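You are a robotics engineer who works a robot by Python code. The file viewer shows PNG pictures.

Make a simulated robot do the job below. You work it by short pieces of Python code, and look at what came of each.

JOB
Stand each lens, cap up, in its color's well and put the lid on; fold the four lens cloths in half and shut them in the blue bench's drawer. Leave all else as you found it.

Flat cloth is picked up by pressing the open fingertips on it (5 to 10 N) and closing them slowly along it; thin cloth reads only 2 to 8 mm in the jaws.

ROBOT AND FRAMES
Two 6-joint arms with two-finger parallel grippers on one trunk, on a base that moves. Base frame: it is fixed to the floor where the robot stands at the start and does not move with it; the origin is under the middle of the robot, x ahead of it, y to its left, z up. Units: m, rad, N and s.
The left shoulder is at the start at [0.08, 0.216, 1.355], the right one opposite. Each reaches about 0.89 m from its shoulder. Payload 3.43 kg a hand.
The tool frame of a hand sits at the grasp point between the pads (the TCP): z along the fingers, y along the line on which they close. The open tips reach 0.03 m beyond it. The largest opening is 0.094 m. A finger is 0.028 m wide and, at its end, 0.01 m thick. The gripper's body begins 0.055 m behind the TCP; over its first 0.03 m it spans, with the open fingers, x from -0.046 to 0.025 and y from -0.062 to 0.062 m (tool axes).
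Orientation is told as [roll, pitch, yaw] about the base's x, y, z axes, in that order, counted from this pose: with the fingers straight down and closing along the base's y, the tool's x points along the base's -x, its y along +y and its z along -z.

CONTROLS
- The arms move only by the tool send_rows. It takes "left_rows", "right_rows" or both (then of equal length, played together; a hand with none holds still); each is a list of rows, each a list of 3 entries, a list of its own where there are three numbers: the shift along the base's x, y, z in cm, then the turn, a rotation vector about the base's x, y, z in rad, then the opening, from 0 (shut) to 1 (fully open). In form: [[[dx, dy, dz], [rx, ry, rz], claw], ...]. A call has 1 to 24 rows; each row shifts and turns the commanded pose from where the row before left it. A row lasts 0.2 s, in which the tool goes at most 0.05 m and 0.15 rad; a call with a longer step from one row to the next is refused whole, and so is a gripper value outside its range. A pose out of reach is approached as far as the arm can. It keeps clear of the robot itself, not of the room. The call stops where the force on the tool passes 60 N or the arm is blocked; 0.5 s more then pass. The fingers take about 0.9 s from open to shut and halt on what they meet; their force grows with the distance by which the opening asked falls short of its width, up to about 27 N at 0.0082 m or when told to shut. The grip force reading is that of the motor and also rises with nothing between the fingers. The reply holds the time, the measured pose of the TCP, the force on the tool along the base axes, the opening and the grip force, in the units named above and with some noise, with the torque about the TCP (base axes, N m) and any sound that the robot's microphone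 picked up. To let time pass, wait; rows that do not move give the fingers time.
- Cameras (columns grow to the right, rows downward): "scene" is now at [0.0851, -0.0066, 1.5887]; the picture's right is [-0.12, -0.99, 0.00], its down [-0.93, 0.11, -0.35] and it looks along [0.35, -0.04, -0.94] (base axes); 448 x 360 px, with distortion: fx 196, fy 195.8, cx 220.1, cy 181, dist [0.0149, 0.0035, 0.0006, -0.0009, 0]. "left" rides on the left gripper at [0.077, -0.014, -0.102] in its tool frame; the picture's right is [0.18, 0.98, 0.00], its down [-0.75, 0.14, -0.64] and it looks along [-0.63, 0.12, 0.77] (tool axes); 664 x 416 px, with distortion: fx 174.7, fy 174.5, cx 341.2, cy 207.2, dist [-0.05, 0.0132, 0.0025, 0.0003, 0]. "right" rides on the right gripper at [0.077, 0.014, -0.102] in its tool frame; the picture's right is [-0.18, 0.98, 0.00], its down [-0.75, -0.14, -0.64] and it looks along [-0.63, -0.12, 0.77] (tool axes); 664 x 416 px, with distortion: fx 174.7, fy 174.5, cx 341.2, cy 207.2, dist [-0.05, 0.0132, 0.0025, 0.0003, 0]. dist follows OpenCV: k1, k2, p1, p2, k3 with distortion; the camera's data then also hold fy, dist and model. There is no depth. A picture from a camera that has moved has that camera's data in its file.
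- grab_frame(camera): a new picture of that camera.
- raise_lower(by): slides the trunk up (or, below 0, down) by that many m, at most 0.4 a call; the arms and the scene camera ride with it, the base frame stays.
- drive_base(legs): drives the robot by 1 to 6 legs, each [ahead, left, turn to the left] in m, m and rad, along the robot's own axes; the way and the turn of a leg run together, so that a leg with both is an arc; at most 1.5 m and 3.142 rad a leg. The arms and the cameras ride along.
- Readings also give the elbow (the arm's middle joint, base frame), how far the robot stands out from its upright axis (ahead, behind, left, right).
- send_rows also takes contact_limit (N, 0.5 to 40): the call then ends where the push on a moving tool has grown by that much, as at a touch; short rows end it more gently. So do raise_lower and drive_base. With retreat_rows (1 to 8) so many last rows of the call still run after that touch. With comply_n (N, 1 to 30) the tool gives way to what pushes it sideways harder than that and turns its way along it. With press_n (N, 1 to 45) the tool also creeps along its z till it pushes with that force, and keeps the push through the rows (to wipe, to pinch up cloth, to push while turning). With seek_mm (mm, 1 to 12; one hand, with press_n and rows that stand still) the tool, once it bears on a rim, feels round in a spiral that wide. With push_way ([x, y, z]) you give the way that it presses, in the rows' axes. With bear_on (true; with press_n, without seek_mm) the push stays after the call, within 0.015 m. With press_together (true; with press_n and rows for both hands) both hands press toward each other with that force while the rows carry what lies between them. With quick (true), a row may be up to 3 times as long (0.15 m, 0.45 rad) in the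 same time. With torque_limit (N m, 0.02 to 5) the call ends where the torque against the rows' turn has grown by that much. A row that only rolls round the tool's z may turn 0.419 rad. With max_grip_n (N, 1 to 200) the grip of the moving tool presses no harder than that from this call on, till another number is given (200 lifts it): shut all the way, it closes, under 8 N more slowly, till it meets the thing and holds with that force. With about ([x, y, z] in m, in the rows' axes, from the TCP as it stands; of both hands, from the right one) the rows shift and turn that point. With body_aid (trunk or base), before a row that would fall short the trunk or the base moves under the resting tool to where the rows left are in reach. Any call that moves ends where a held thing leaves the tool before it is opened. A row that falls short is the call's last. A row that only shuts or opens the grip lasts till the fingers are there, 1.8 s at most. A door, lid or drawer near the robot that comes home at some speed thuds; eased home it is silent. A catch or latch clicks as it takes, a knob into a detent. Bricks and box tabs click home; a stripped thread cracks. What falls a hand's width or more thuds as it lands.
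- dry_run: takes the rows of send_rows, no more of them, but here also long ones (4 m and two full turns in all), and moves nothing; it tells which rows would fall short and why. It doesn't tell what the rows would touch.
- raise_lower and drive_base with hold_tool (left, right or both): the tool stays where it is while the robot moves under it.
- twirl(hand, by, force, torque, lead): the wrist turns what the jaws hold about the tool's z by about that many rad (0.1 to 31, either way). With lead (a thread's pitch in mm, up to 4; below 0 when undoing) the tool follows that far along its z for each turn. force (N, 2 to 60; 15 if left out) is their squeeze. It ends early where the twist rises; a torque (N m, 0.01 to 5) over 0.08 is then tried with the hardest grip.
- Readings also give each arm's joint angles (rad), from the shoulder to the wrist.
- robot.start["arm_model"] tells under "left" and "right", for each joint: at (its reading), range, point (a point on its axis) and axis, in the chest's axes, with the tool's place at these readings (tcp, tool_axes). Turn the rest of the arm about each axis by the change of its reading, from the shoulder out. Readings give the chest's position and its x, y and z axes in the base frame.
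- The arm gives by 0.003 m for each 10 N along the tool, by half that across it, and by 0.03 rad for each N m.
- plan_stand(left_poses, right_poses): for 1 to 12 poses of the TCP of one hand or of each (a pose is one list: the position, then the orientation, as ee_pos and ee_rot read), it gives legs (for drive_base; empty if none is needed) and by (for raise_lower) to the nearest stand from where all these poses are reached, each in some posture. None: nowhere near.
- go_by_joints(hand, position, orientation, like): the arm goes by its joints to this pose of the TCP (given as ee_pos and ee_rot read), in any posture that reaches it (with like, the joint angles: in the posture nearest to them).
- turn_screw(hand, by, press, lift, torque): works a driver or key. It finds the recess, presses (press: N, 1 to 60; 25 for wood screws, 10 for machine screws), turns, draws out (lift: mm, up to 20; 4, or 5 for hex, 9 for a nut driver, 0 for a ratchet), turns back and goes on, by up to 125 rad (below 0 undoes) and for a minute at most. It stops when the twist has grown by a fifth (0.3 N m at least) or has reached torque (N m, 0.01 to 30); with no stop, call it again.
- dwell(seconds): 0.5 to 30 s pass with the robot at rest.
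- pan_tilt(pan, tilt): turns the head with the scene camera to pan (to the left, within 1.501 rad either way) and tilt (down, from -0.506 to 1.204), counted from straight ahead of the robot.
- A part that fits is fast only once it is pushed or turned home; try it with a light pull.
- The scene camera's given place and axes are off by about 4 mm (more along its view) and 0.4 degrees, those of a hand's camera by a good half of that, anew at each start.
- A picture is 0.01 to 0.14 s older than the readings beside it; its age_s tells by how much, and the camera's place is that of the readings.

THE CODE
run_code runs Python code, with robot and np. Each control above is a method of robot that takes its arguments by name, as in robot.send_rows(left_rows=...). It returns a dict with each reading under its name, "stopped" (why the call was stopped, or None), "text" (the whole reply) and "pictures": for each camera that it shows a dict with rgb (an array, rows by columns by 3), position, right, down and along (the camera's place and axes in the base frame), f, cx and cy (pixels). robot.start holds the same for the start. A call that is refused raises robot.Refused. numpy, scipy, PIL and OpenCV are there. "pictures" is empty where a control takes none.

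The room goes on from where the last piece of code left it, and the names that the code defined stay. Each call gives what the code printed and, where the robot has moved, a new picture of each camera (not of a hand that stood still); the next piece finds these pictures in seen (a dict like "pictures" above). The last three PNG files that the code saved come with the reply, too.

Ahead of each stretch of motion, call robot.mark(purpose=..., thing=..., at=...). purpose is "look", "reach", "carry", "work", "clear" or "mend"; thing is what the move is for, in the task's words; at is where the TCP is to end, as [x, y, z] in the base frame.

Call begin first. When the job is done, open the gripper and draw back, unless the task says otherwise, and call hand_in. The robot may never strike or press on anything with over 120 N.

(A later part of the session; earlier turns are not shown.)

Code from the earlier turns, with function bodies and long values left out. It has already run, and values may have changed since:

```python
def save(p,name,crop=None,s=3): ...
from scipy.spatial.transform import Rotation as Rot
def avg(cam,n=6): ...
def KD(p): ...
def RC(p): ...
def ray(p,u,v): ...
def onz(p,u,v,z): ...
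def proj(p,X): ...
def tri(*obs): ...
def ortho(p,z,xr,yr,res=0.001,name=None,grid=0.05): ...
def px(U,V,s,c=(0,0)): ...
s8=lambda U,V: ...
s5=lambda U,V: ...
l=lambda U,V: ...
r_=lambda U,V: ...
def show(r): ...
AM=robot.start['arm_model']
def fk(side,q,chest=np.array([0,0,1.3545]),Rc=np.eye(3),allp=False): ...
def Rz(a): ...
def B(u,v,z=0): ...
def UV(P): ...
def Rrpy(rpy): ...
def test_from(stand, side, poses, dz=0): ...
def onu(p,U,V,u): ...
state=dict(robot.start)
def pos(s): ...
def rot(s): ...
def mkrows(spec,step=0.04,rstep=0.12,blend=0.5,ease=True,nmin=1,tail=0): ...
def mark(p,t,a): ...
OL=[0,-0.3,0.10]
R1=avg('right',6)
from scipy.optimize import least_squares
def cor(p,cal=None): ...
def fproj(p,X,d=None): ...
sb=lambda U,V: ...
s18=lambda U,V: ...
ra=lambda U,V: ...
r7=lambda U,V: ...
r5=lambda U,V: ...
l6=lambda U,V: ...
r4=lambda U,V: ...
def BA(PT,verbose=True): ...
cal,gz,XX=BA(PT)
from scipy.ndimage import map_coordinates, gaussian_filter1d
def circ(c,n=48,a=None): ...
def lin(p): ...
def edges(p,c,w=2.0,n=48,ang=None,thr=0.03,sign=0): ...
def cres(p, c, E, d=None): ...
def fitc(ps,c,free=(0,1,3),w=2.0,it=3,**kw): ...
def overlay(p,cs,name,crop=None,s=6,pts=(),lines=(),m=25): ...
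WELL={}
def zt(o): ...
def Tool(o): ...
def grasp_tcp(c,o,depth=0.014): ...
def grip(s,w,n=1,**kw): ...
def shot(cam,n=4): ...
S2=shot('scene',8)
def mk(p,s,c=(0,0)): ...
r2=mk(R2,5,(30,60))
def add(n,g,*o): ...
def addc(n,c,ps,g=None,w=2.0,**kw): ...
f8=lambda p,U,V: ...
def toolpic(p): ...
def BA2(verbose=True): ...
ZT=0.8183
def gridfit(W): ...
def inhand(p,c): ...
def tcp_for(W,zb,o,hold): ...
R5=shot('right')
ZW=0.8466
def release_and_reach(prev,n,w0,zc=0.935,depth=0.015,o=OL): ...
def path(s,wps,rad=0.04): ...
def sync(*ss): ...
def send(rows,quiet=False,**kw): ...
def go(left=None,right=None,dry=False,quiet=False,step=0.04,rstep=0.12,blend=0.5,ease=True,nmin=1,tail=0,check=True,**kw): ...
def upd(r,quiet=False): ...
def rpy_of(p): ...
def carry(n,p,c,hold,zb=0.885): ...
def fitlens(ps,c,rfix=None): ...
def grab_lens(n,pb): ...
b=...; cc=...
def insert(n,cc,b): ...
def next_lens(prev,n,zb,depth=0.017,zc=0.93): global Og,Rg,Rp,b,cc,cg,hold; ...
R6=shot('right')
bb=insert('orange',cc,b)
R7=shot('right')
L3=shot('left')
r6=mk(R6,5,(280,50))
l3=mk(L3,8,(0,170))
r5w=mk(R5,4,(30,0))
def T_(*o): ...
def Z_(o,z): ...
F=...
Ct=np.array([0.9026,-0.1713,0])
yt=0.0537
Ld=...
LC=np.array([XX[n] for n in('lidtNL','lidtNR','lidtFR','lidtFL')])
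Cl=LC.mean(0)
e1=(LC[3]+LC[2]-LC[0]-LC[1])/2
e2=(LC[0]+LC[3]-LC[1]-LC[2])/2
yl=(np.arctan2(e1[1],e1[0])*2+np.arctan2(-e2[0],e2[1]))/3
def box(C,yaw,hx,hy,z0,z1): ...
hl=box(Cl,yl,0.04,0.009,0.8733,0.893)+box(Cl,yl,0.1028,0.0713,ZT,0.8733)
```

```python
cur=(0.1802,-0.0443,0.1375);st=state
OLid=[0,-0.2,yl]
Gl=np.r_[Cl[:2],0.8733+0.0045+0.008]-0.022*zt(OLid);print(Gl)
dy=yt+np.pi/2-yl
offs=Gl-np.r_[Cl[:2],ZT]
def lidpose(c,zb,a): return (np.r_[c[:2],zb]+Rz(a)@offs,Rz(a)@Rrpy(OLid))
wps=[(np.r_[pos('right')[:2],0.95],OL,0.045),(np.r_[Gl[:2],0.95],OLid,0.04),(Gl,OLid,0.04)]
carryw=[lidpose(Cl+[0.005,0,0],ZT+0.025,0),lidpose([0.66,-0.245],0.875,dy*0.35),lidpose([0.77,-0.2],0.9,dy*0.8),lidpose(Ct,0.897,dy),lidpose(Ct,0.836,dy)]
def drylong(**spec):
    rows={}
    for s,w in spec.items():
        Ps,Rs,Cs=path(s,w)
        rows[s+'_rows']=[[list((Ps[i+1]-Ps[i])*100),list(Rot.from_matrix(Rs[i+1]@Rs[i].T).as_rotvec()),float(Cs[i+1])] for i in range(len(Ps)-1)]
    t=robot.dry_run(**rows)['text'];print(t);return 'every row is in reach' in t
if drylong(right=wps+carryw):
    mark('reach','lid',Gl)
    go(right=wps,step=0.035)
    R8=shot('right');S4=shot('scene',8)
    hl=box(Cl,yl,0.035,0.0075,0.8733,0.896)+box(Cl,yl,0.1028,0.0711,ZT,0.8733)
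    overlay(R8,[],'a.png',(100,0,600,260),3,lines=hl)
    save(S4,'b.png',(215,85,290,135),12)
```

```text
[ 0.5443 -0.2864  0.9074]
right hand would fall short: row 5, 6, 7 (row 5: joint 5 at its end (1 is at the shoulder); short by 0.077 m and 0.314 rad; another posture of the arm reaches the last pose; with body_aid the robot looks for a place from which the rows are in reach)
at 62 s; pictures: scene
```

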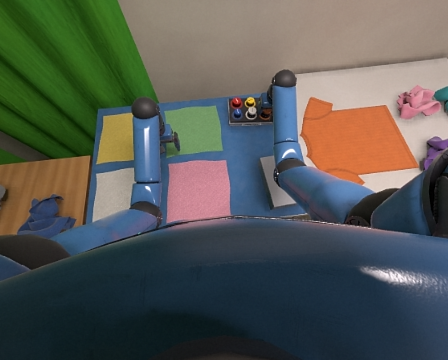

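```python
def chest_of(x,y,h,z=1.3545): return np.array([x,y,z]),Rz(h)
def ik(side,P,R,ch,q0=None):
    q=np.array(state[side+'_joint angles'] if q0 is None else q0,float);Tt=Tool(R);idx=[0,1,3,4,5,6]
    def f(x):
        qq=q.copy();qq[idx]=x;p,T=fk(side,qq,*ch);return np.r_[p-P,0.2*Rot.from_matrix(T@Tt.T).as_rotvec()]
    s=least_squares(f,q[idx],method='lm');q[idx]=s.x;return q,np.linalg.norm(s.fun)
def margins(side,poses,ch,q0=None,pr=True):
    rg=np.array(AM[side]['range']);q=q0;out=[]
    for w in poses:
        q,e=ik(side,np.array(w[0]),w[1],ch,q);m=np.minimum(q-rg[:,0],rg[:,1]-q);m[2]=9
        out.append(q)
        if pr: print(np.round(UV(w[0]),3),np.round(q,2),'err %.3f'%e,'margin %.2f j%d'%(m.min(),m.argmin()))
    return out
CH=(np.array(state['chest position']),np.array(state['chest axes']).T);print(CH[0])
for tilt in(0.2,0.3):
    OLid=[0,-tilt,yl];Gl=np.r_[Cl[:2],0.8733+0.0055+0.008]-0.022*zt(OLid);offs=Gl-np.r_[Cl[:2],ZT]
    carryw=[lidpose(Cl,ZT,0),lidpose(Cl+[0.005,0,0],ZT+0.025,0),lidpose([0.63,-0.27],0.85,dy*0.15),lidpose([0.70,-0.25],0.87,dy*0.3),lidpose([0.75,-0.225],0.892,dy*0.45),lidpose([0.82,-0.2],0.897,dy*0.7),lidpose(Ct,0.895,dy),lidpose(Ct,0.836,dy)]
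    margins('right',carryw,CH)
```

```text
[ 0.1795 -0.0443  1.3545]
[ 0.498 -0.362  0.908] [ 0.35 -0.32  0.    2.36  0.08 -1.85 -0.38] err 0.000 margin 0.15 j5
[ 0.502 -0.362  0.933] [ 0.35 -0.27  0.    2.41  0.08 -1.95 -0.37] err 0.000 margin 0.06 j5
[ 0.581 -0.359  0.94 ] [ 0.27 -0.04  0.    2.22  0.11 -2.   -0.49] err 0.000 margin 0.01 j5
[ 0.653 -0.35   0.96 ] [ 0.22  0.17  0.    2.03  0.14 -2.04 -0.62] err 0.000 margin -0.04 j5
[ 0.707 -0.333  0.982] [ 0.16  0.34  0.    1.87  0.17 -2.07 -0.77] err 0.000 margin -0.06 j5
[ 0.781 -0.319  0.987] [ 0.13  0.55  0.    1.53  0.2  -2.   -1.09] err 0.000 margin 0.01 j5
[ 0.868 -0.303  0.985] [ 0.09  0.87  0.    0.94  0.21 -1.8  -1.53] err 0.000 margin 0.21 j5
[ 0.868 -0.303  0.926] [ 0.09  0.86  0.    0.77  0.2  -1.63 -1.56] err 0.000 margin 0.38 j5
[ 0.495 -0.362  0.908] [ 0.4  -0.39  0.    2.39  0.13 -1.73 -0.41] err 0.000 margin 0.18 j3
[ 0.5   -0.362  0.933] [ 0.39 -0.34  0.    2.44  0.13 -1.82 -0.4 ] err 0.000 margin 0.13 j3
[ 0.578 -0.359  0.94 ] [ 0.31 -0.1   0.    2.26  0.17 -1.9  -0.51] err 0.000 margin 0.11 j5
[ 0.651 -0.351  0.96 ] [ 0.25  0.12  0.    2.07  0.22 -1.96 -0.63] err 0.000 margin 0.04 j5
[ 0.705 -0.334  0.982] [ 0.2   0.29  0.    1.91  0.26 -2.   -0.77] err 0.000 margin 0.00 j5
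[ 0.78  -0.321  0.987] [ 0.17  0.52  0.    1.56  0.31 -1.96 -1.09] err 0.000 margin 0.04 j5
[ 0.868 -0.306  0.985] [ 0.12  0.87  0.    0.92  0.31 -1.79 -1.54] err 0.000 margin 0.22 j5
[ 0.868 -0.306  0.926] [ 0.12  0.86  0.    0.74  0.3  -1.62 -1.6 ] err 0.000 margin 0.39 j5
at 62 s; pictures: none, as the robot has not moved
```

```python
OLid=[0,-0.2,yl];Gl=np.r_[Cl[:2],0.8733+0.0045+0.008]-0.022*zt(OLid);offs=Gl-np.r_[Cl[:2],ZT]
carryw=[lidpose(Cl,ZT,0),lidpose(Cl+[0.005,0,0],ZT+0.03,0),lidpose([0.63,-0.27],0.86,dy*0.2),lidpose([0.70,-0.25],0.88,dy*0.4),lidpose([0.75,-0.225],0.895,dy*0.55),lidpose([0.82,-0.2],0.897,dy*0.8),lidpose(Ct,0.895,dy),lidpose(Ct,0.834,dy)]
for dz in(0.04,0.055):
    print(dz);margins('right',carryw,(CH[0]+[0,0,dz],CH[1]))
```

```text
0.04
[ 0.498 -0.362  0.907] [ 0.35 -0.36  0.    2.25  0.08 -1.71 -0.39] err 0.000 margin 0.30 j5
[ 0.502 -0.362  0.937] [ 0.35 -0.32  0.    2.32  0.08 -1.82 -0.38] err 0.000 margin 0.19 j5
[ 0.581 -0.359  0.949] [ 0.28 -0.08  0.    2.15  0.12 -1.9  -0.57] err 0.000 margin 0.10 j5
[ 0.653 -0.35   0.969] [ 0.23  0.14  0.    1.96  0.16 -1.96 -0.78] err 0.000 margin 0.04 j5
[ 0.707 -0.334  0.984] [ 0.17  0.3   0.    1.79  0.18 -1.98 -0.93] err 0.000 margin 0.03 j5
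[ 0.781 -0.32   0.986] [ 0.13  0.53  0.    1.44  0.21 -1.91 -1.26] err 0.000 margin 0.10 j5
[ 0.868 -0.303  0.984] [ 0.09  0.86  0.    0.83  0.2  -1.69 -1.55] err 0.000 margin 0.32 j5
[ 0.868 -0.303  0.923] [ 0.09  0.9   0.    0.56  0.2  -1.46 -1.6 ] err 0.000 margin 0.52 j3
0.055
[ 0.498 -0.362  0.907] [ 0.35 -0.36  0.    2.21  0.08 -1.66 -0.39] err 0.000 margin 0.35 j5
[ 0.502 -0.362  0.937] [ 0.35 -0.33  0.    2.28  0.08 -1.77 -0.38] err 0.000 margin 0.24 j5
[ 0.581 -0.359  0.949] [ 0.28 -0.09  0.    2.11  0.12 -1.85 -0.58] err 0.000 margin 0.15 j5
[ 0.653 -0.35   0.969] [ 0.23  0.13  0.    1.93  0.16 -1.92 -0.79] err 0.000 margin 0.09 j5
[ 0.707 -0.334  0.984] [ 0.17  0.29  0.    1.76  0.18 -1.93 -0.94] err 0.000 margin 0.07 j5
[ 0.781 -0.32   0.986] [ 0.13  0.51  0.    1.41  0.2  -1.87 -1.27] err 0.000 margin 0.14 j5
[ 0.868 -0.303  0.984] [ 0.09  0.86  0.    0.78  0.2  -1.64 -1.56] err 0.000 margin 0.37 j5
[ 0.868 -0.303  0.923] [ 0.09  0.94  0.    0.42  0.2  -1.37 -1.62] err 0.000 margin 0.39 j3
at 62 s; pictures: none, as the robot has not moved
```

```python
mark('clear','orange lens',pos('right')+[0,0,0.05])
upd(robot.raise_lower(by=0.05),True);sync();print(state['chest position'],pos('right'))
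wps=[(np.r_[Gl[:2],0.948],OLid,0.04),(Gl,OLid,0.04)]
if drylong(right=wps+carryw[1:]):
    mark('reach','lid',Gl)
    go(right=wps,step=0.035)
    R8=shot('right');S4=shot('scene',8)
    hl=box(Cl,yl,0.035,0.0075,0.8733,0.896)+box(Cl,yl,0.1028,0.0711,ZT,0.8733)
    overlay(R8,[],'a.png',(100,0,600,260),3,lines=hl)
    save(S4,'b.png',(215,85,290,135),12)
```

```text
[0.1802, -0.0443, 1.4047] [ 0.8667 -0.2368  0.9408]
every row is in reach
t 66.0 stopped: None
   right [ 0.5433 -0.2867  0.9082] uv [ 0.4965 -0.3617] rot [0.0, -0.199, 0.194] F [-2.1, -0.3, 1.0] w 0.0402 g 0.0
a.png crop (100, 0, 600, 260) s 3
at 66 s; pictures: scene, right, left, a.png, b.png
```

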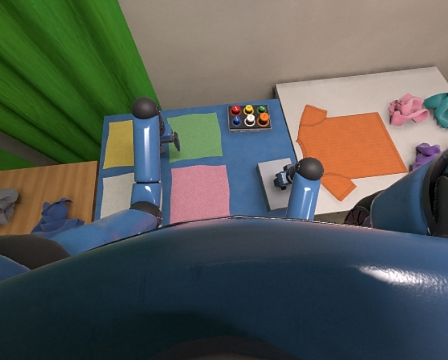

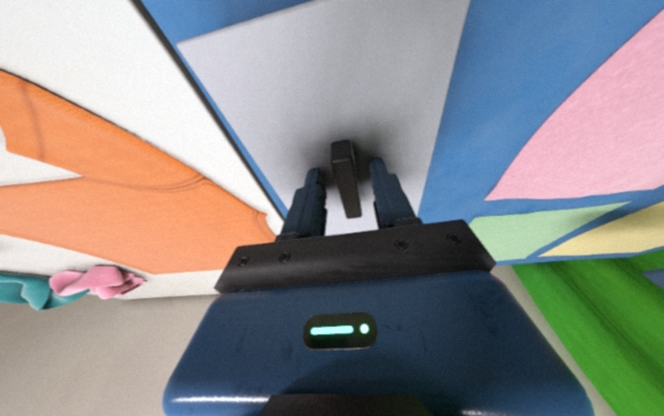

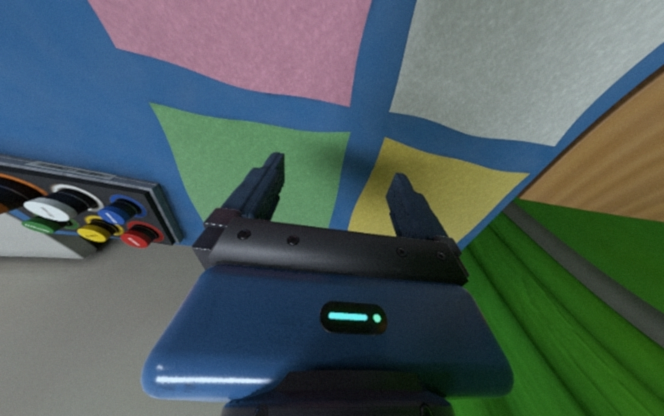

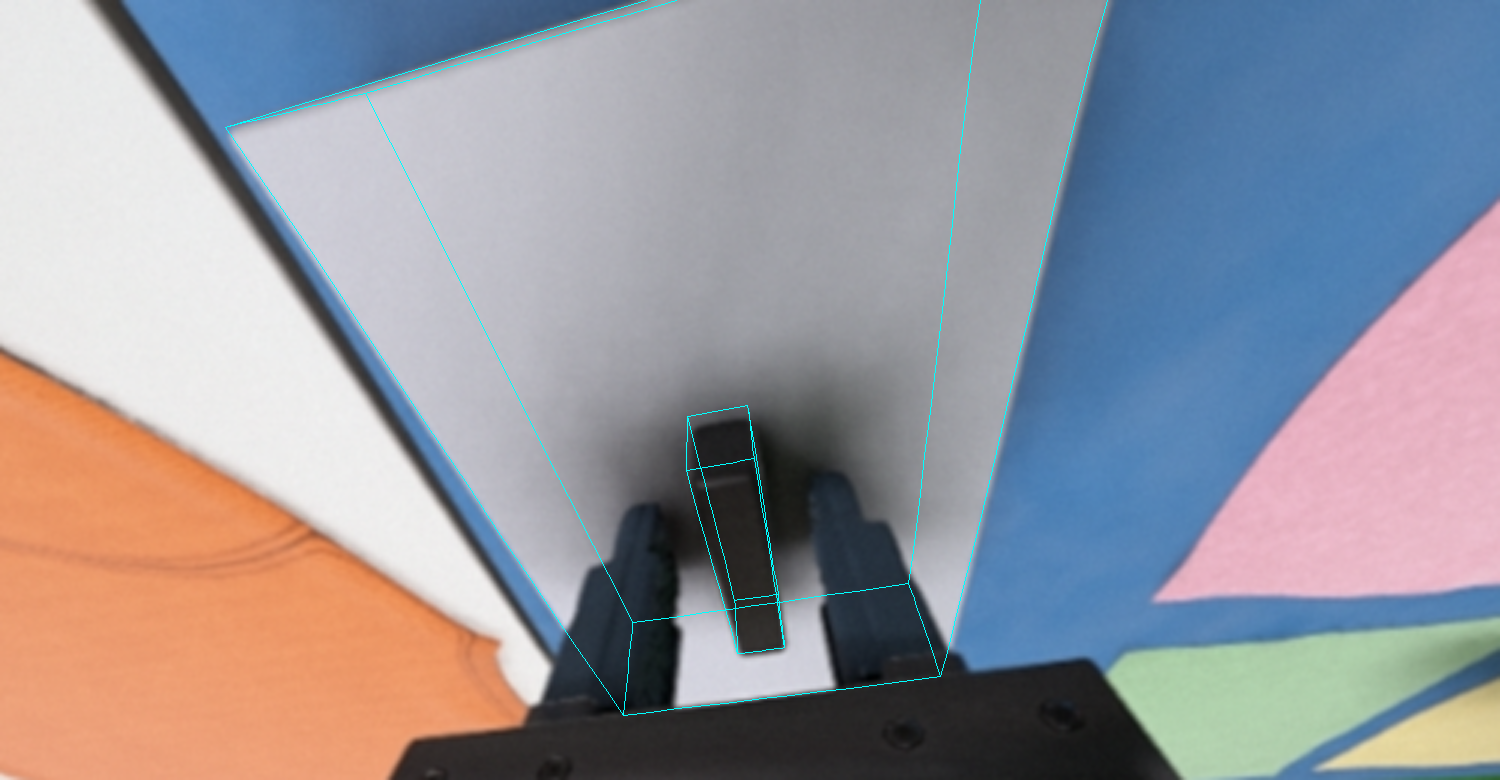

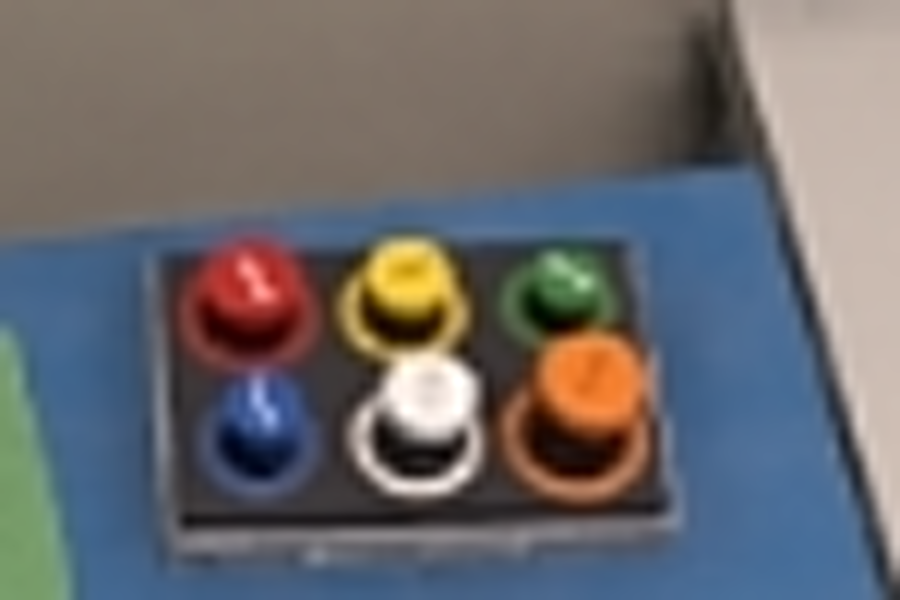

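```python
grip('right',0,n=2,max_grip_n=30)
R9=shot('right');L4=shot('left',6)
def ledges(p,A,Bp,n=20,w=3.0,thr=0.02,t0=0.05,t1=0.95):
    ts=np.linspace(t0,t1,n);X=A+(Bp-A)*ts[:,None];uv=fproj(p,X);t=fproj(p,X+(Bp-A)*0.001)-uv;t/=np.linalg.norm(t,axis=1)[:,None]
    nr=np.stack([t[:,1],-t[:,0]],-1);s=np.arange(-w,w+.01,0.1);im=lin(p);out=[]
    for q,nn in zip(uv,nr):
        pts=q+s[:,None]*nn
        if pts.min()<1 or pts[:,0].max()>im.shape[1]-2 or pts[:,1].max()>im.shape[0]-2: continue
        pr=np.stack([map_coordinates(im[...,k],[pts[:,1],pts[:,0]],order=1) for k in range(3)],-1)
        g=np.linalg.norm(gaussian_filter1d(pr,5,axis=0,order=1,mode='nearest')*10,axis=1);i=g.argmax()
        if 1<i<len(s)-2 and g[i]>thr: out.append(pts[i])
    return np.array(out)
def corners(C,yaw,hx,hy,z): return [np.r_[C[:2],z]+Rz(yaw)@[a*hx,b*hy,0] for a,b in((-1,1),(-1,-1),(1,-1),(1,1))]
def lidfit(p,C,yaw,z):
    c=corners(C,yaw,0.1028,0.0711,z);o={}
    for nm,(A,Bp,t0,t1) in dict(near=(c[0],c[1],0.35,0.97),right=(c[1],c[2],0.03,0.6),left=(c[0],c[3],0.1,0.85)).items():
        E=ledges(p,A,Bp,t0=t0,t1=t1,w=4);X=(np.array([onz(cor(p),u,v,z) for u,v in E])-np.r_[C[:2],z])@Rz(yaw)
        k=(1,0) if nm=='near' else (0,1);f=np.polyfit(X[:,k[0]],X[:,k[1]],1);o[nm]=f
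        print(nm,len(E),'slope %.4f offset %.4f'%tuple(f),'rms',np.std(np.polyval(f,X[:,k[0]])-X[:,k[1]]).round(5))
    return o
lidfit(R8,Cl,yl,0.8733);o=lidfit(R9,Cl,yl,0.8733)
# tray now
cs=[]
for n in('red','blue','white','orange'):
    cc,E,e=fitc([R7],WELL[n],free=(0,1),sign=-1,w=3,ang=np.linspace(np.pi-1.4,np.pi+1.4,30));print(n,(cc-WELL[n])[:2]*1000,len(E[0]),e)
tb=box(Ct,yt,0.0662,0.0985,0.837,ZW)+box(Ct,yt,0.0715,0.1038,ZT,0.837)
overlay(R7,[],'a.png',(270,50,600,240),4.5,lines=tb)
overlay(L4,[],'b.png',(0,140,200,270),7,lines=tb)
```

```text
t 67.2 stopped: None
   right [ 0.5433 -0.2864  0.9082] uv [ 0.4966 -0.3614] rot [0.0, -0.199, 0.195] F [-0.1, 1.3, -1.8] w 0.0156 g 26.6
near 14 slope -0.0074 offset -0.1029 rms 3e-05
right 20 slope 0.0039 offset -0.0716 rms 9e-05
left 20 slope -0.0065 offset 0.0718 rms 0.00103
near 14 slope -0.0075 offset -0.1032 rms 3e-05
right 20 slope 0.0042 offset -0.0717 rms 7e-05
left 20 slope 0.0031 offset 0.0718 rms 7e-05
red [0.6667 1.5834] 22 0.11389737595991797
blue [0.5905 1.6142] 30 0.10212361341422421
white [0.6776 1.0124] 30 0.09204678666354234
orange [0.5633 0.381 ] 30 0.09336426415168603
a.png crop (270, 50, 600, 240) s 4.5
b.png crop (0, 140, 200, 270) s 7
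at 67 s; pictures: scene, right, a.png, b.png
```

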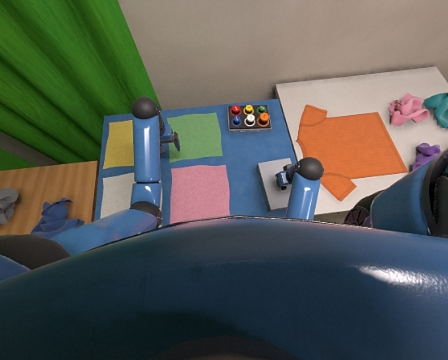

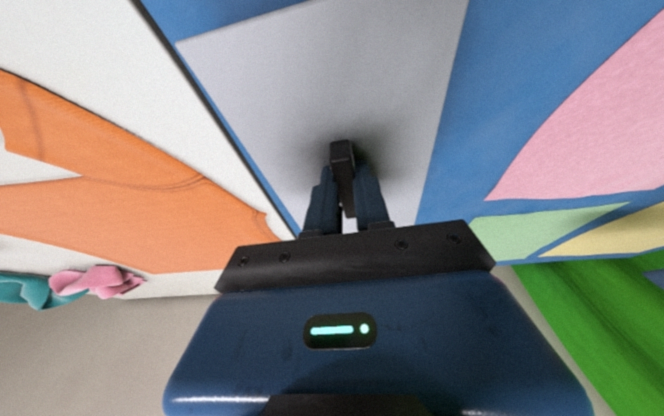

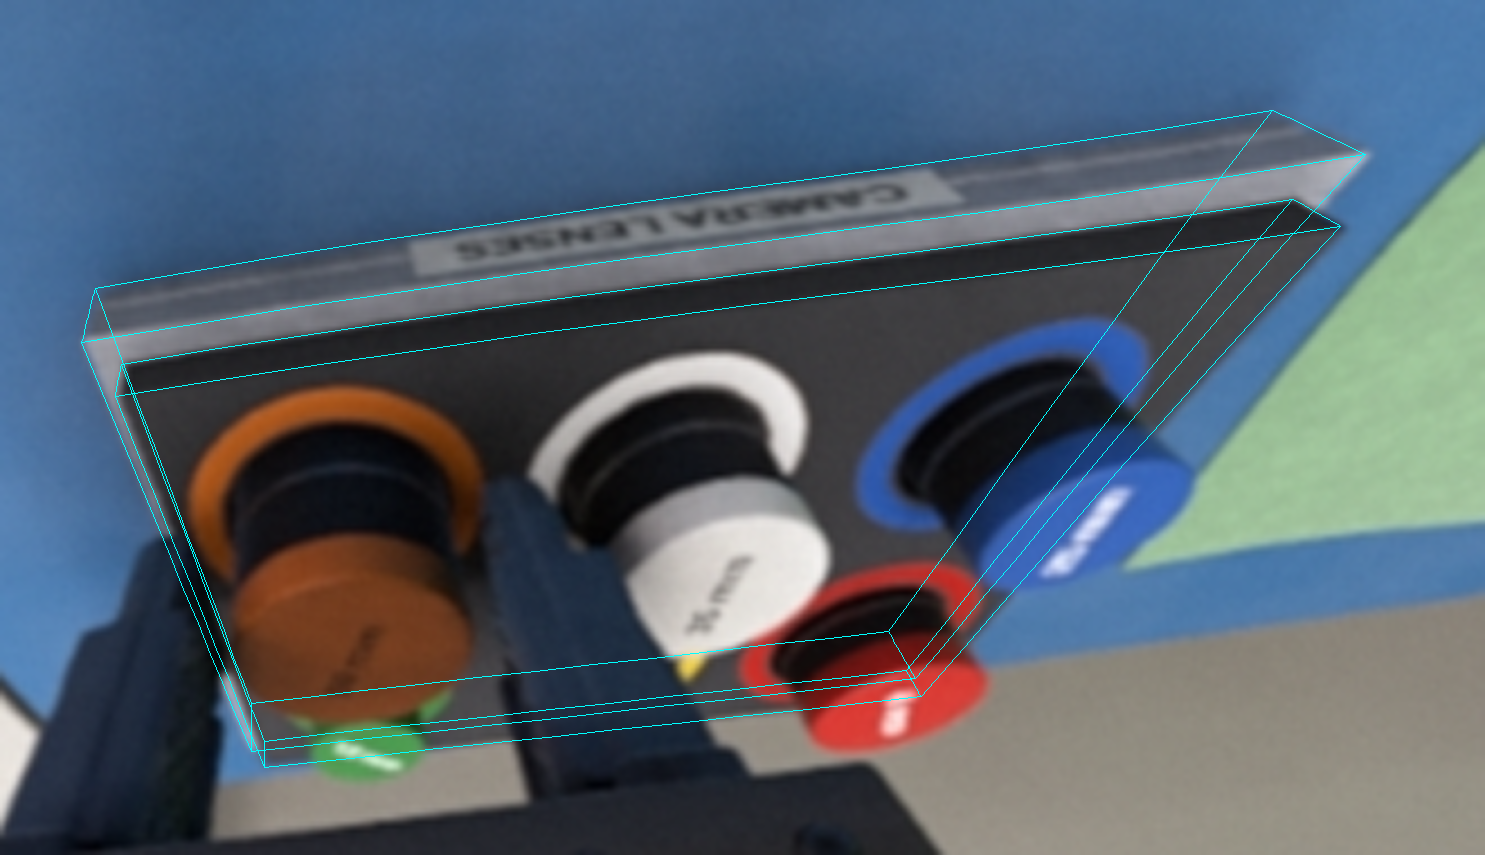

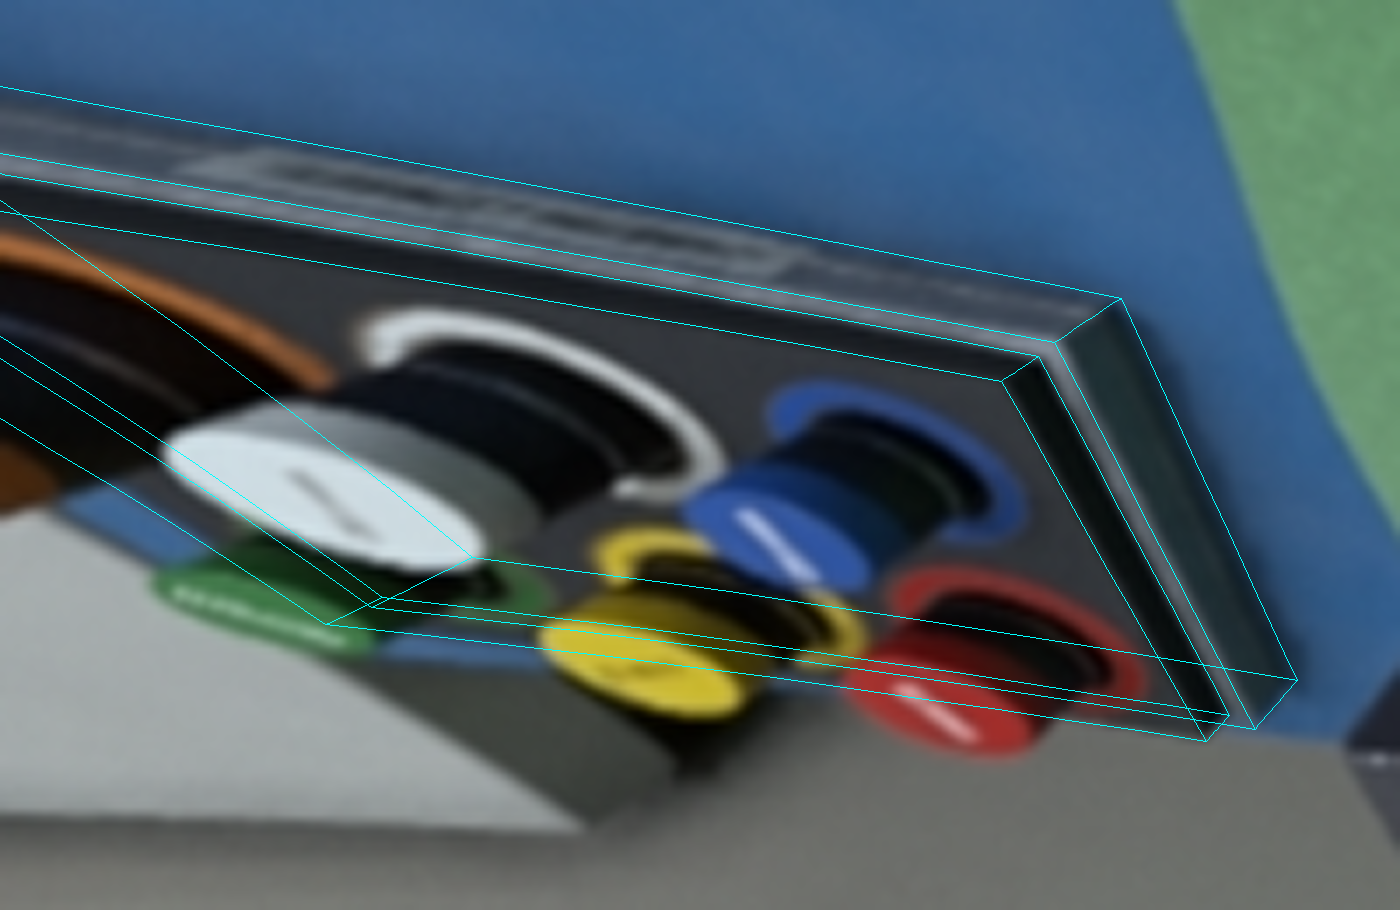

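```python
Ct=np.array([0.9027,-0.171,0]);ylh=yl+0.004
Rl0=rot('right');offs=pos('right')-np.r_[Cl[:2],ZT];dy=yt+np.pi/2-ylh
def lidpose(c,zb,a): return (np.r_[c[:2],zb]+Rz(a)@offs,Rz(a)@Rl0)
carryw=[lidpose(Cl+[0.003,0,0],ZT+0.03,0),lidpose([0.63,-0.27],0.865,dy*0.2),lidpose([0.70,-0.25],0.885,dy*0.4),lidpose([0.75,-0.225],0.898,dy*0.58),lidpose([0.82,-0.2],0.9,dy*0.85),lidpose(Ct,0.899,dy),lidpose(Ct,0.852,dy)]
mark('carry','lid',lidpose(Ct,0.837,dy)[0])
go(right=carryw,step=0.028,rstep=0.11,blend=0.4,tail=1)
def lidnow():
    Rr=rot('right')@Rl0.T;C=pos('right')-Rr@offs
    ax=Rr@Rz(ylh);cs=[C+ax@[a*0.1028,b*0.0714,0] for a,b in((-1,1),(-1,-1),(1,-1),(1,1),(-1,1))];up=ax[:,2]*0.055
    print('lid bottom centre',C,'yaw-tray',np.arctan2(ax[1,0],ax[0,0])-np.pi/2-yt,'up',ax[:,2])
    return [cs,[c+up for c in cs]]+[[c,c+up] for c in cs[:4]]
L5=shot('left',6);R10=shot('right');S5=shot('scene',6);ll=lidnow()
overlay(L5,[],'a.png',(0,140,200,300),7,lines=ll)
overlay(R10,[],'b.png',(100,0,600,260),3,lines=ll+tb[:2]+tb[6:8])
```

```text
t 69.0 stopped: stopped in row 8 (right hand): the held thing left the tool; the commanded pose is now the measured one
  * stopped in row 8 (right hand): the held thing left the tool; the commanded pose is now the measured one
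   right [ 0.6855 -0.2557  0.9712] uv [ 0.6417 -0.3514] rot [-0.003, -0.197, 0.723] F [-1.0, -0.5, -1.2] w 0.0 g 20.5
lid bottom centre [ 0.6897 -0.2527  0.8813] yaw-tray -0.9001651756972048 up [-0.0004  0.0035  1.    ]
code14:43: RuntimeWarning: invalid value encountered in cast
  f=lambda uv:np.round((uv-crop[:2]+.5)*s-.5).astype(np.int32)
a.png crop (0, 140, 200, 300) s 7
b.png crop (100, 0, 600, 260) s 3
at 69 s; pictures: scene, right, a.png, b.png
```

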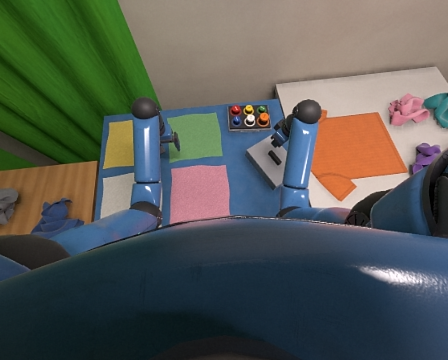

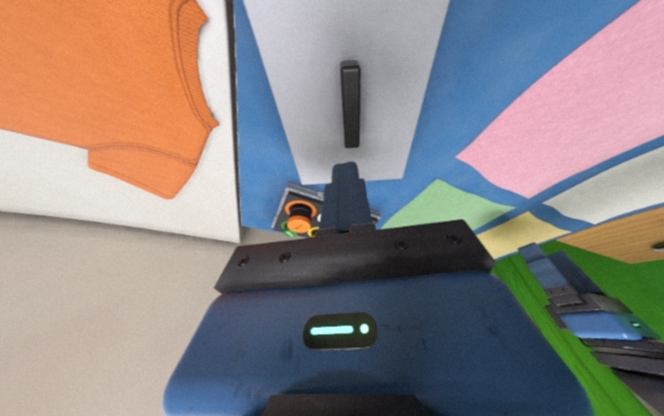

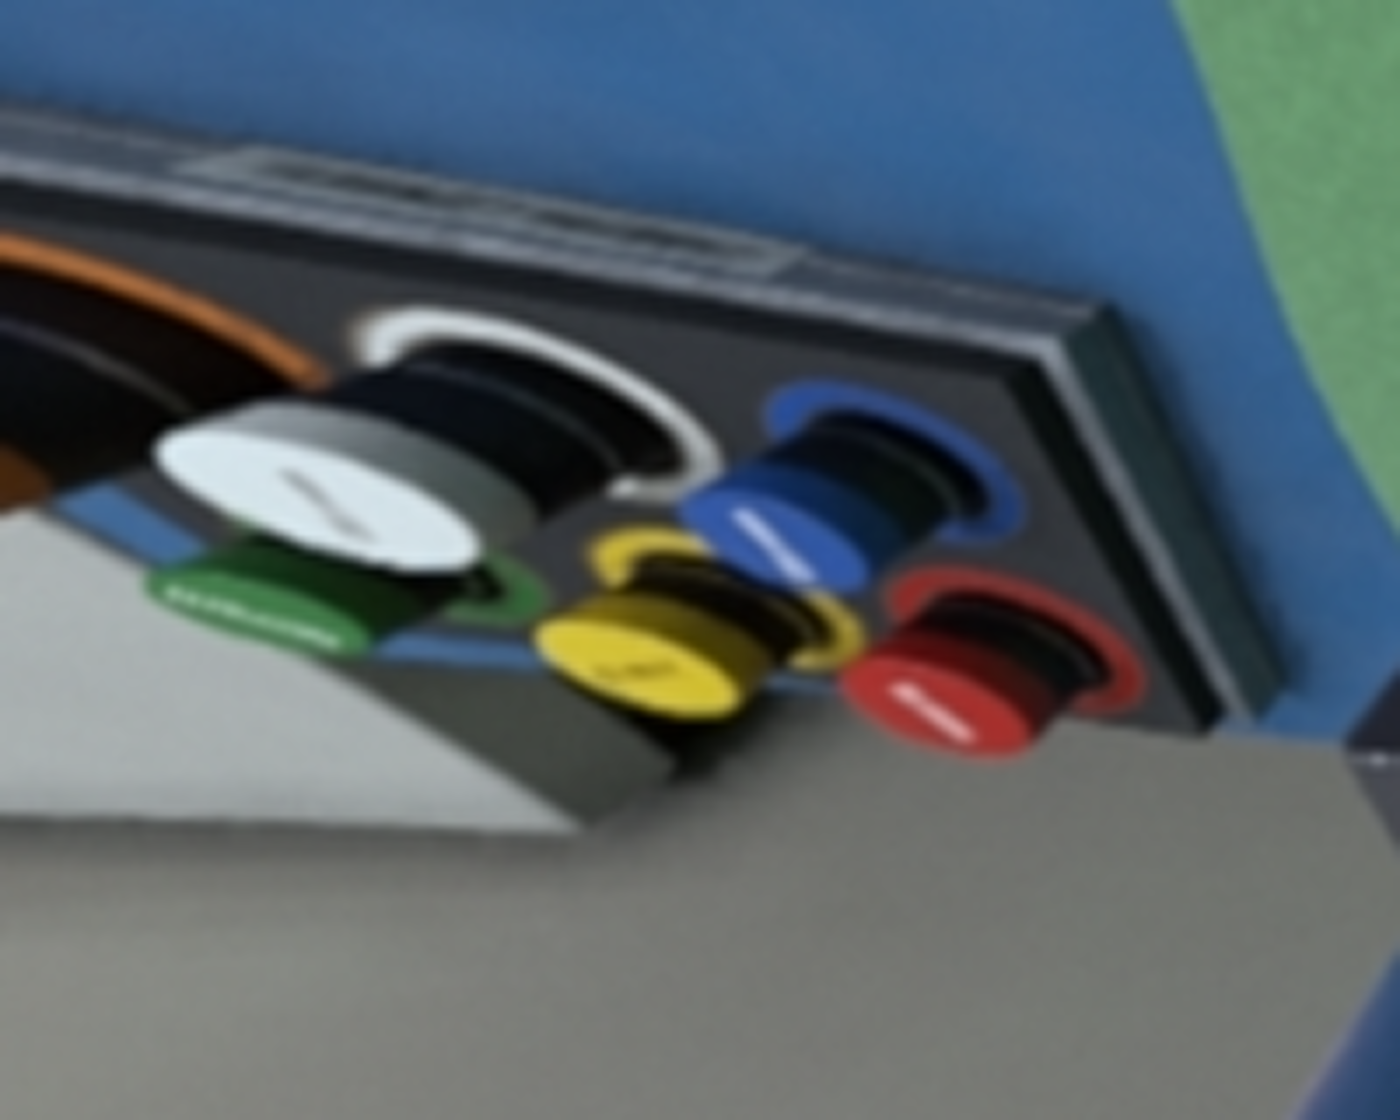

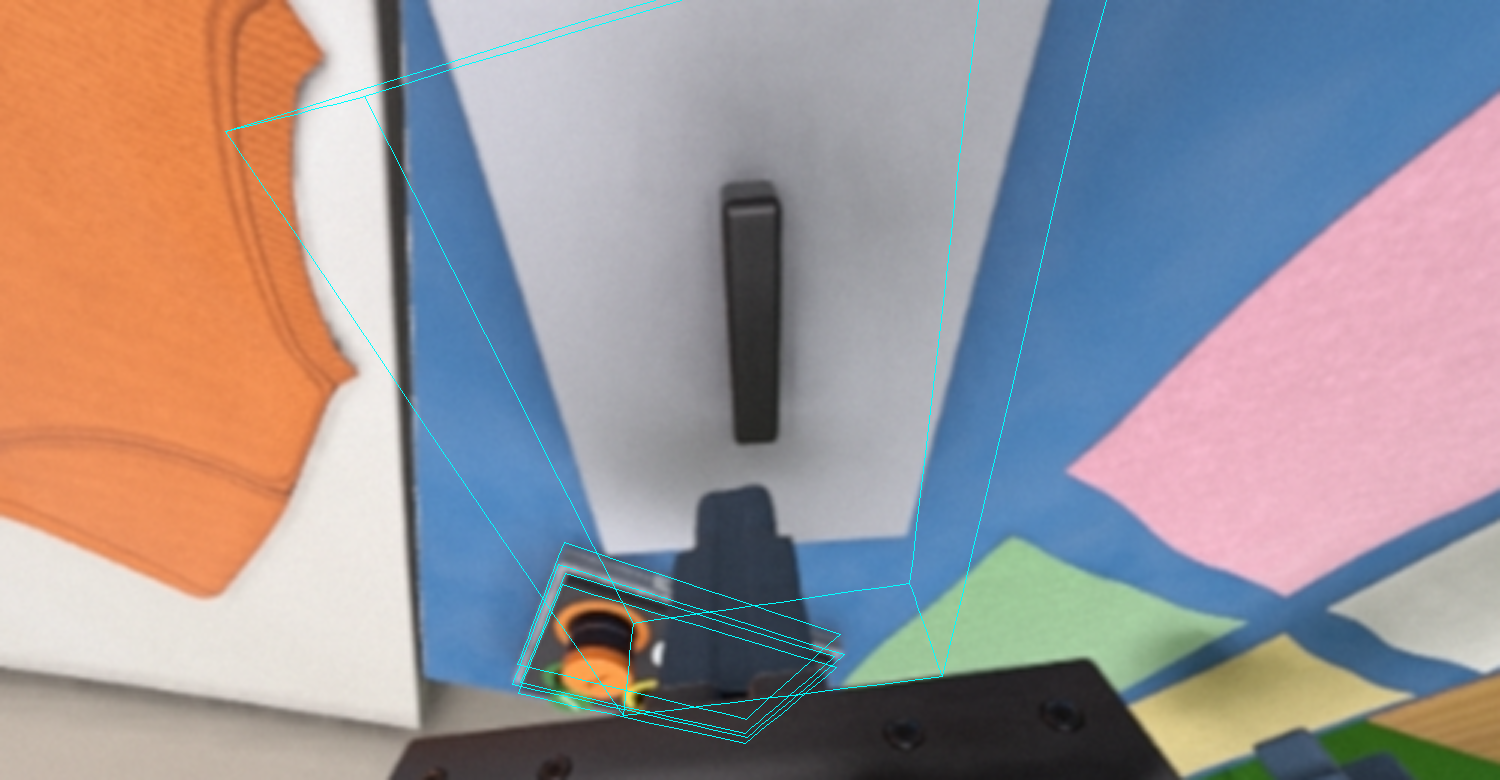

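```python
r10=mk(R10,3,(100,0))
a_,b_=Z_(r10(607,553),0.8733),Z_(r10(909,535),0.8733);print(a_,b_,np.linalg.norm(a_-b_))
h0,h1=Z_(r10(752,209),0.896),Z_(r10(757,441),0.896);print(h0,h1)
yl2=np.arctan2(*(h1-h0)[[1,0]]);C2=(a_+b_)/2-Rz(yl2)@[0.1028,0,0];print(C2,yl2)
def lidfit2(p,C,yaw,z,sets):
    for it in range(3):
        c=corners(C,yaw,0.1028,0.0714,z);ob=[]
        for (i,j,t0,t1) in sets:
            E=ledges(p,c[i],c[j],t0=t0,t1=t1,w=4)
            if len(E): ob.append(((i,j),np.array([onz(cor(p),u,v,z) for u,v in E])))
        def res(x):
            r=[]
            for (i,j),X in ob:
                Y=(X-np.r_[x[:2],z])@Rz(x[2]);k={(0,1):(0,-.1028),(3,2):(0,.1028),(1,2):(1,-.0714),(0,3):(1,.0714)}[(i,j)];r.append(Y[:,k[0]]-k[1])
            return np.concatenate(r)*1000
        s=least_squares(res,np.r_[C[:2],yaw],loss='cauchy',f_scale=0.3);C=np.r_[s.x[:2],z];yaw=s.x[2]
    print('lid',C,yaw,np.median(abs(s.fun)),[len(X) for _,X in ob]);return C,yaw
C2,yl2=lidfit2(R10,C2,yl2,0.8733,[(3,2,0.03,0.25),(3,2,0.75,0.97),(1,2,0.3,0.95),(0,3,0.3,0.95)])
hl=box(C2,yl2,0.034,0.0078,0.8733,0.896)+box(C2,yl2,0.1028,0.0714,ZT,0.8733)
overlay(R10,[],'a.png',(300,40,400,170),9,lines=hl[:2])
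overlay(S5,[],'b.png',(225,95,325,205),9,lines=hl)
save(R9,'c.png',(300,120,400,240),9)
```

```text
[ 0.7807 -0.2662  0.8733] [ 0.7006 -0.1482  0.8733] 0.1426695699652962
[ 0.6302 -0.2841  0.896 ] [ 0.6846 -0.2464  0.896 ]
[ 0.656  -0.2656  0.8733] 0.6045902417094222
lid [ 0.657  -0.2658  0.8733] 0.601107384879476 0.10566339739093156 [20, 20, 20, 20]
a.png crop (300, 40, 400, 170) s 9
b.png crop (225, 95, 325, 205) s 9
at 69 s; pictures: a.png, b.png, c.png
```

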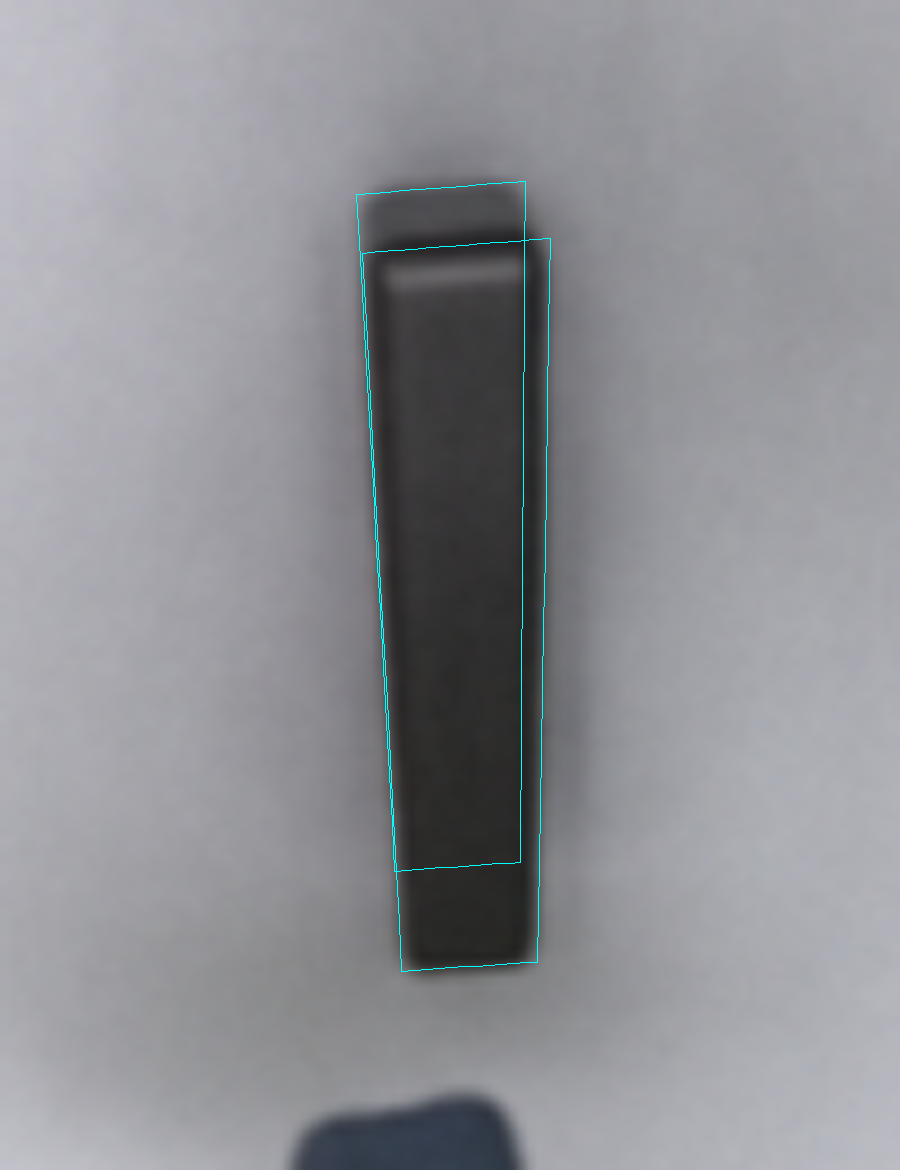

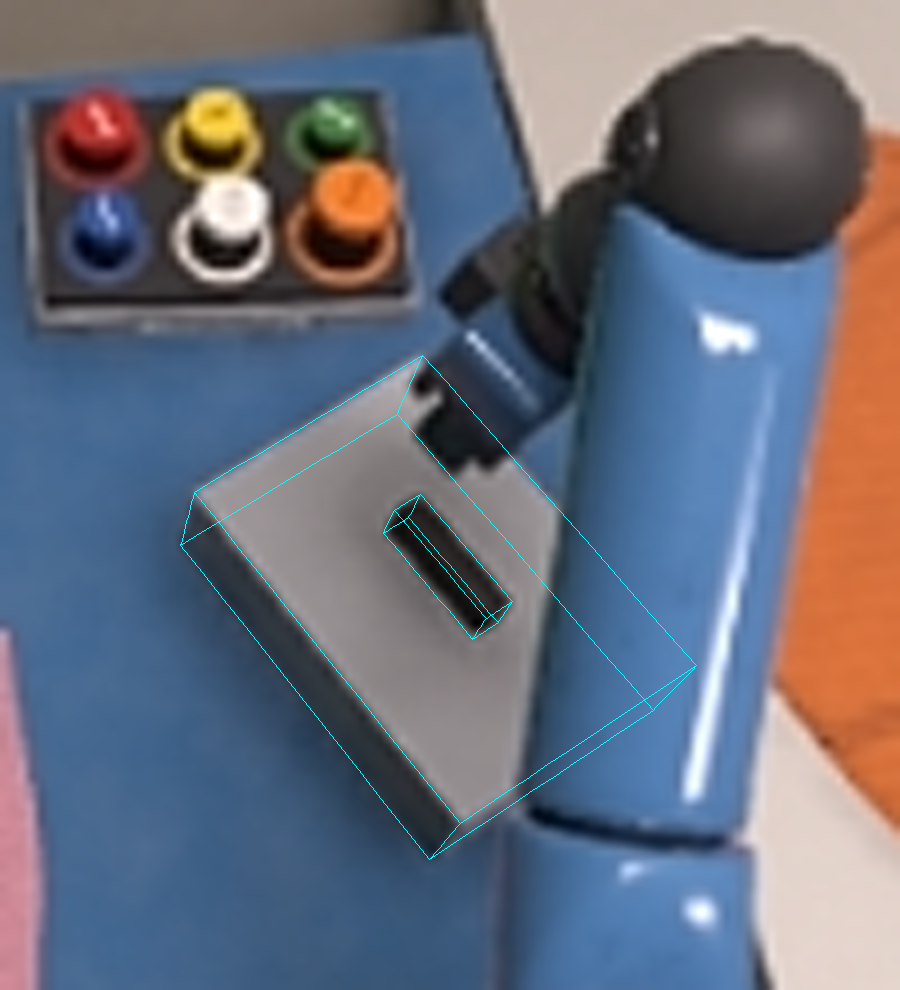

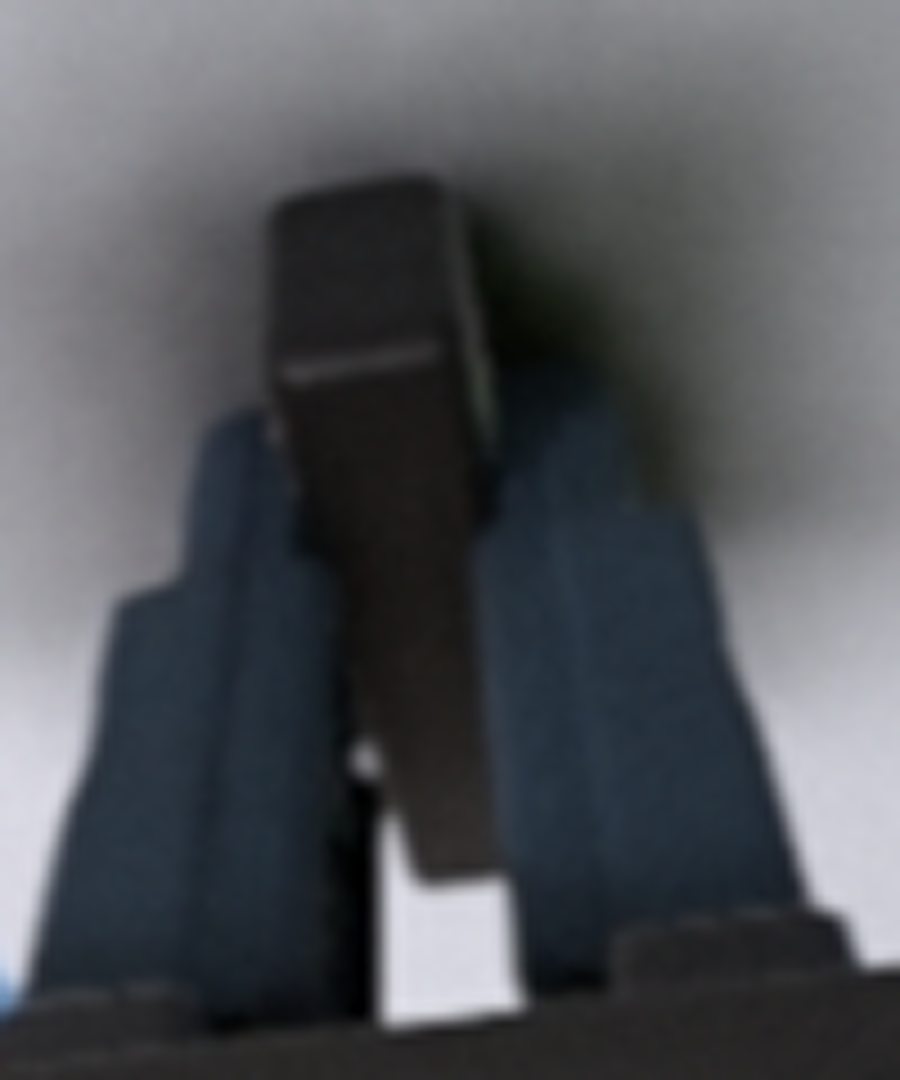

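```python
Cl=C2;yl=yl2;OLid=[0,-0.15,yl]
Gl=np.r_[Cl[:2],0.8733+0.0028+0.009]-0.021*zt(OLid);print(Gl)
mark('mend','lid',Gl)
go(right=[(np.r_[Gl[:2],0.945],OLid,0.04),(Gl,OLid,0.04)],step=0.02,nmin=5,max_grip_n=200)
grip('right',0,n=3)
R11=shot('right')
Cl,ylh=lidfit2(R11,Cl,yl,0.8733,[(0,1,0.35,0.97),(1,2,0.03,0.6),(0,3,0.15,0.8)])
Rl0=rot('right');offs=pos('right')-np.r_[Cl[:2],ZT];dy=yt+np.pi/2-ylh;print(offs,dy)
mark('carry','lid',lidpose(Ct,0.837,dy)[0])
go(right=[lidpose(Cl,ZT+0.02,0)],step=0.01,tail=2)
R12=shot('right')
im=np.hstack([R11['rgb'][0:240,160:490],R12['rgb'][0:240,160:490]]);save(im,'a.png',None,2.3)
C_=pos('right')-offs
lidfit2(R12,C_,ylh,C_[2]+0.055,[(0,1,0.35,0.97),(1,2,0.03,0.6),(0,3,0.15,0.8)]);print(C_)
```

```text
[ 0.6544 -0.2676  0.9059]
t 70.6 stopped: None
   right [ 0.6533 -0.268   0.9078] uv [ 0.6081 -0.359 ] rot [-0.003, -0.154, 0.604] F [0.5, 0.6, 3.5] w 0.0394 g 0.1
t 71.7 stopped: None
   right [ 0.653  -0.2677  0.9078] uv [ 0.6078 -0.3586] rot [-0.002, -0.152, 0.602] F [1.6, 0.7, 2.1] w 0.0156 g 27.4
lid [ 0.6555 -0.2665  0.8733] 0.6079286305751014 0.20810361835511826 [13, 20, 20]
[-0.0025 -0.0012  0.0895] 1.0165676962197954
t 73.0 stopped: None
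   right [ 0.6523 -0.2679  0.9283] uv [ 0.6071 -0.3587] rot [-0.002, -0.152, 0.602] F [0.5, 1.7, -4.1] w 0.0156 g 27.0
lid [ 0.655  -0.2669  0.8938] 0.6077733183032656 0.18631459975874953 [13, 20, 20]
[ 0.6548 -0.2667  0.8388]
at 73 s; pictures: scene, right, a.png
```

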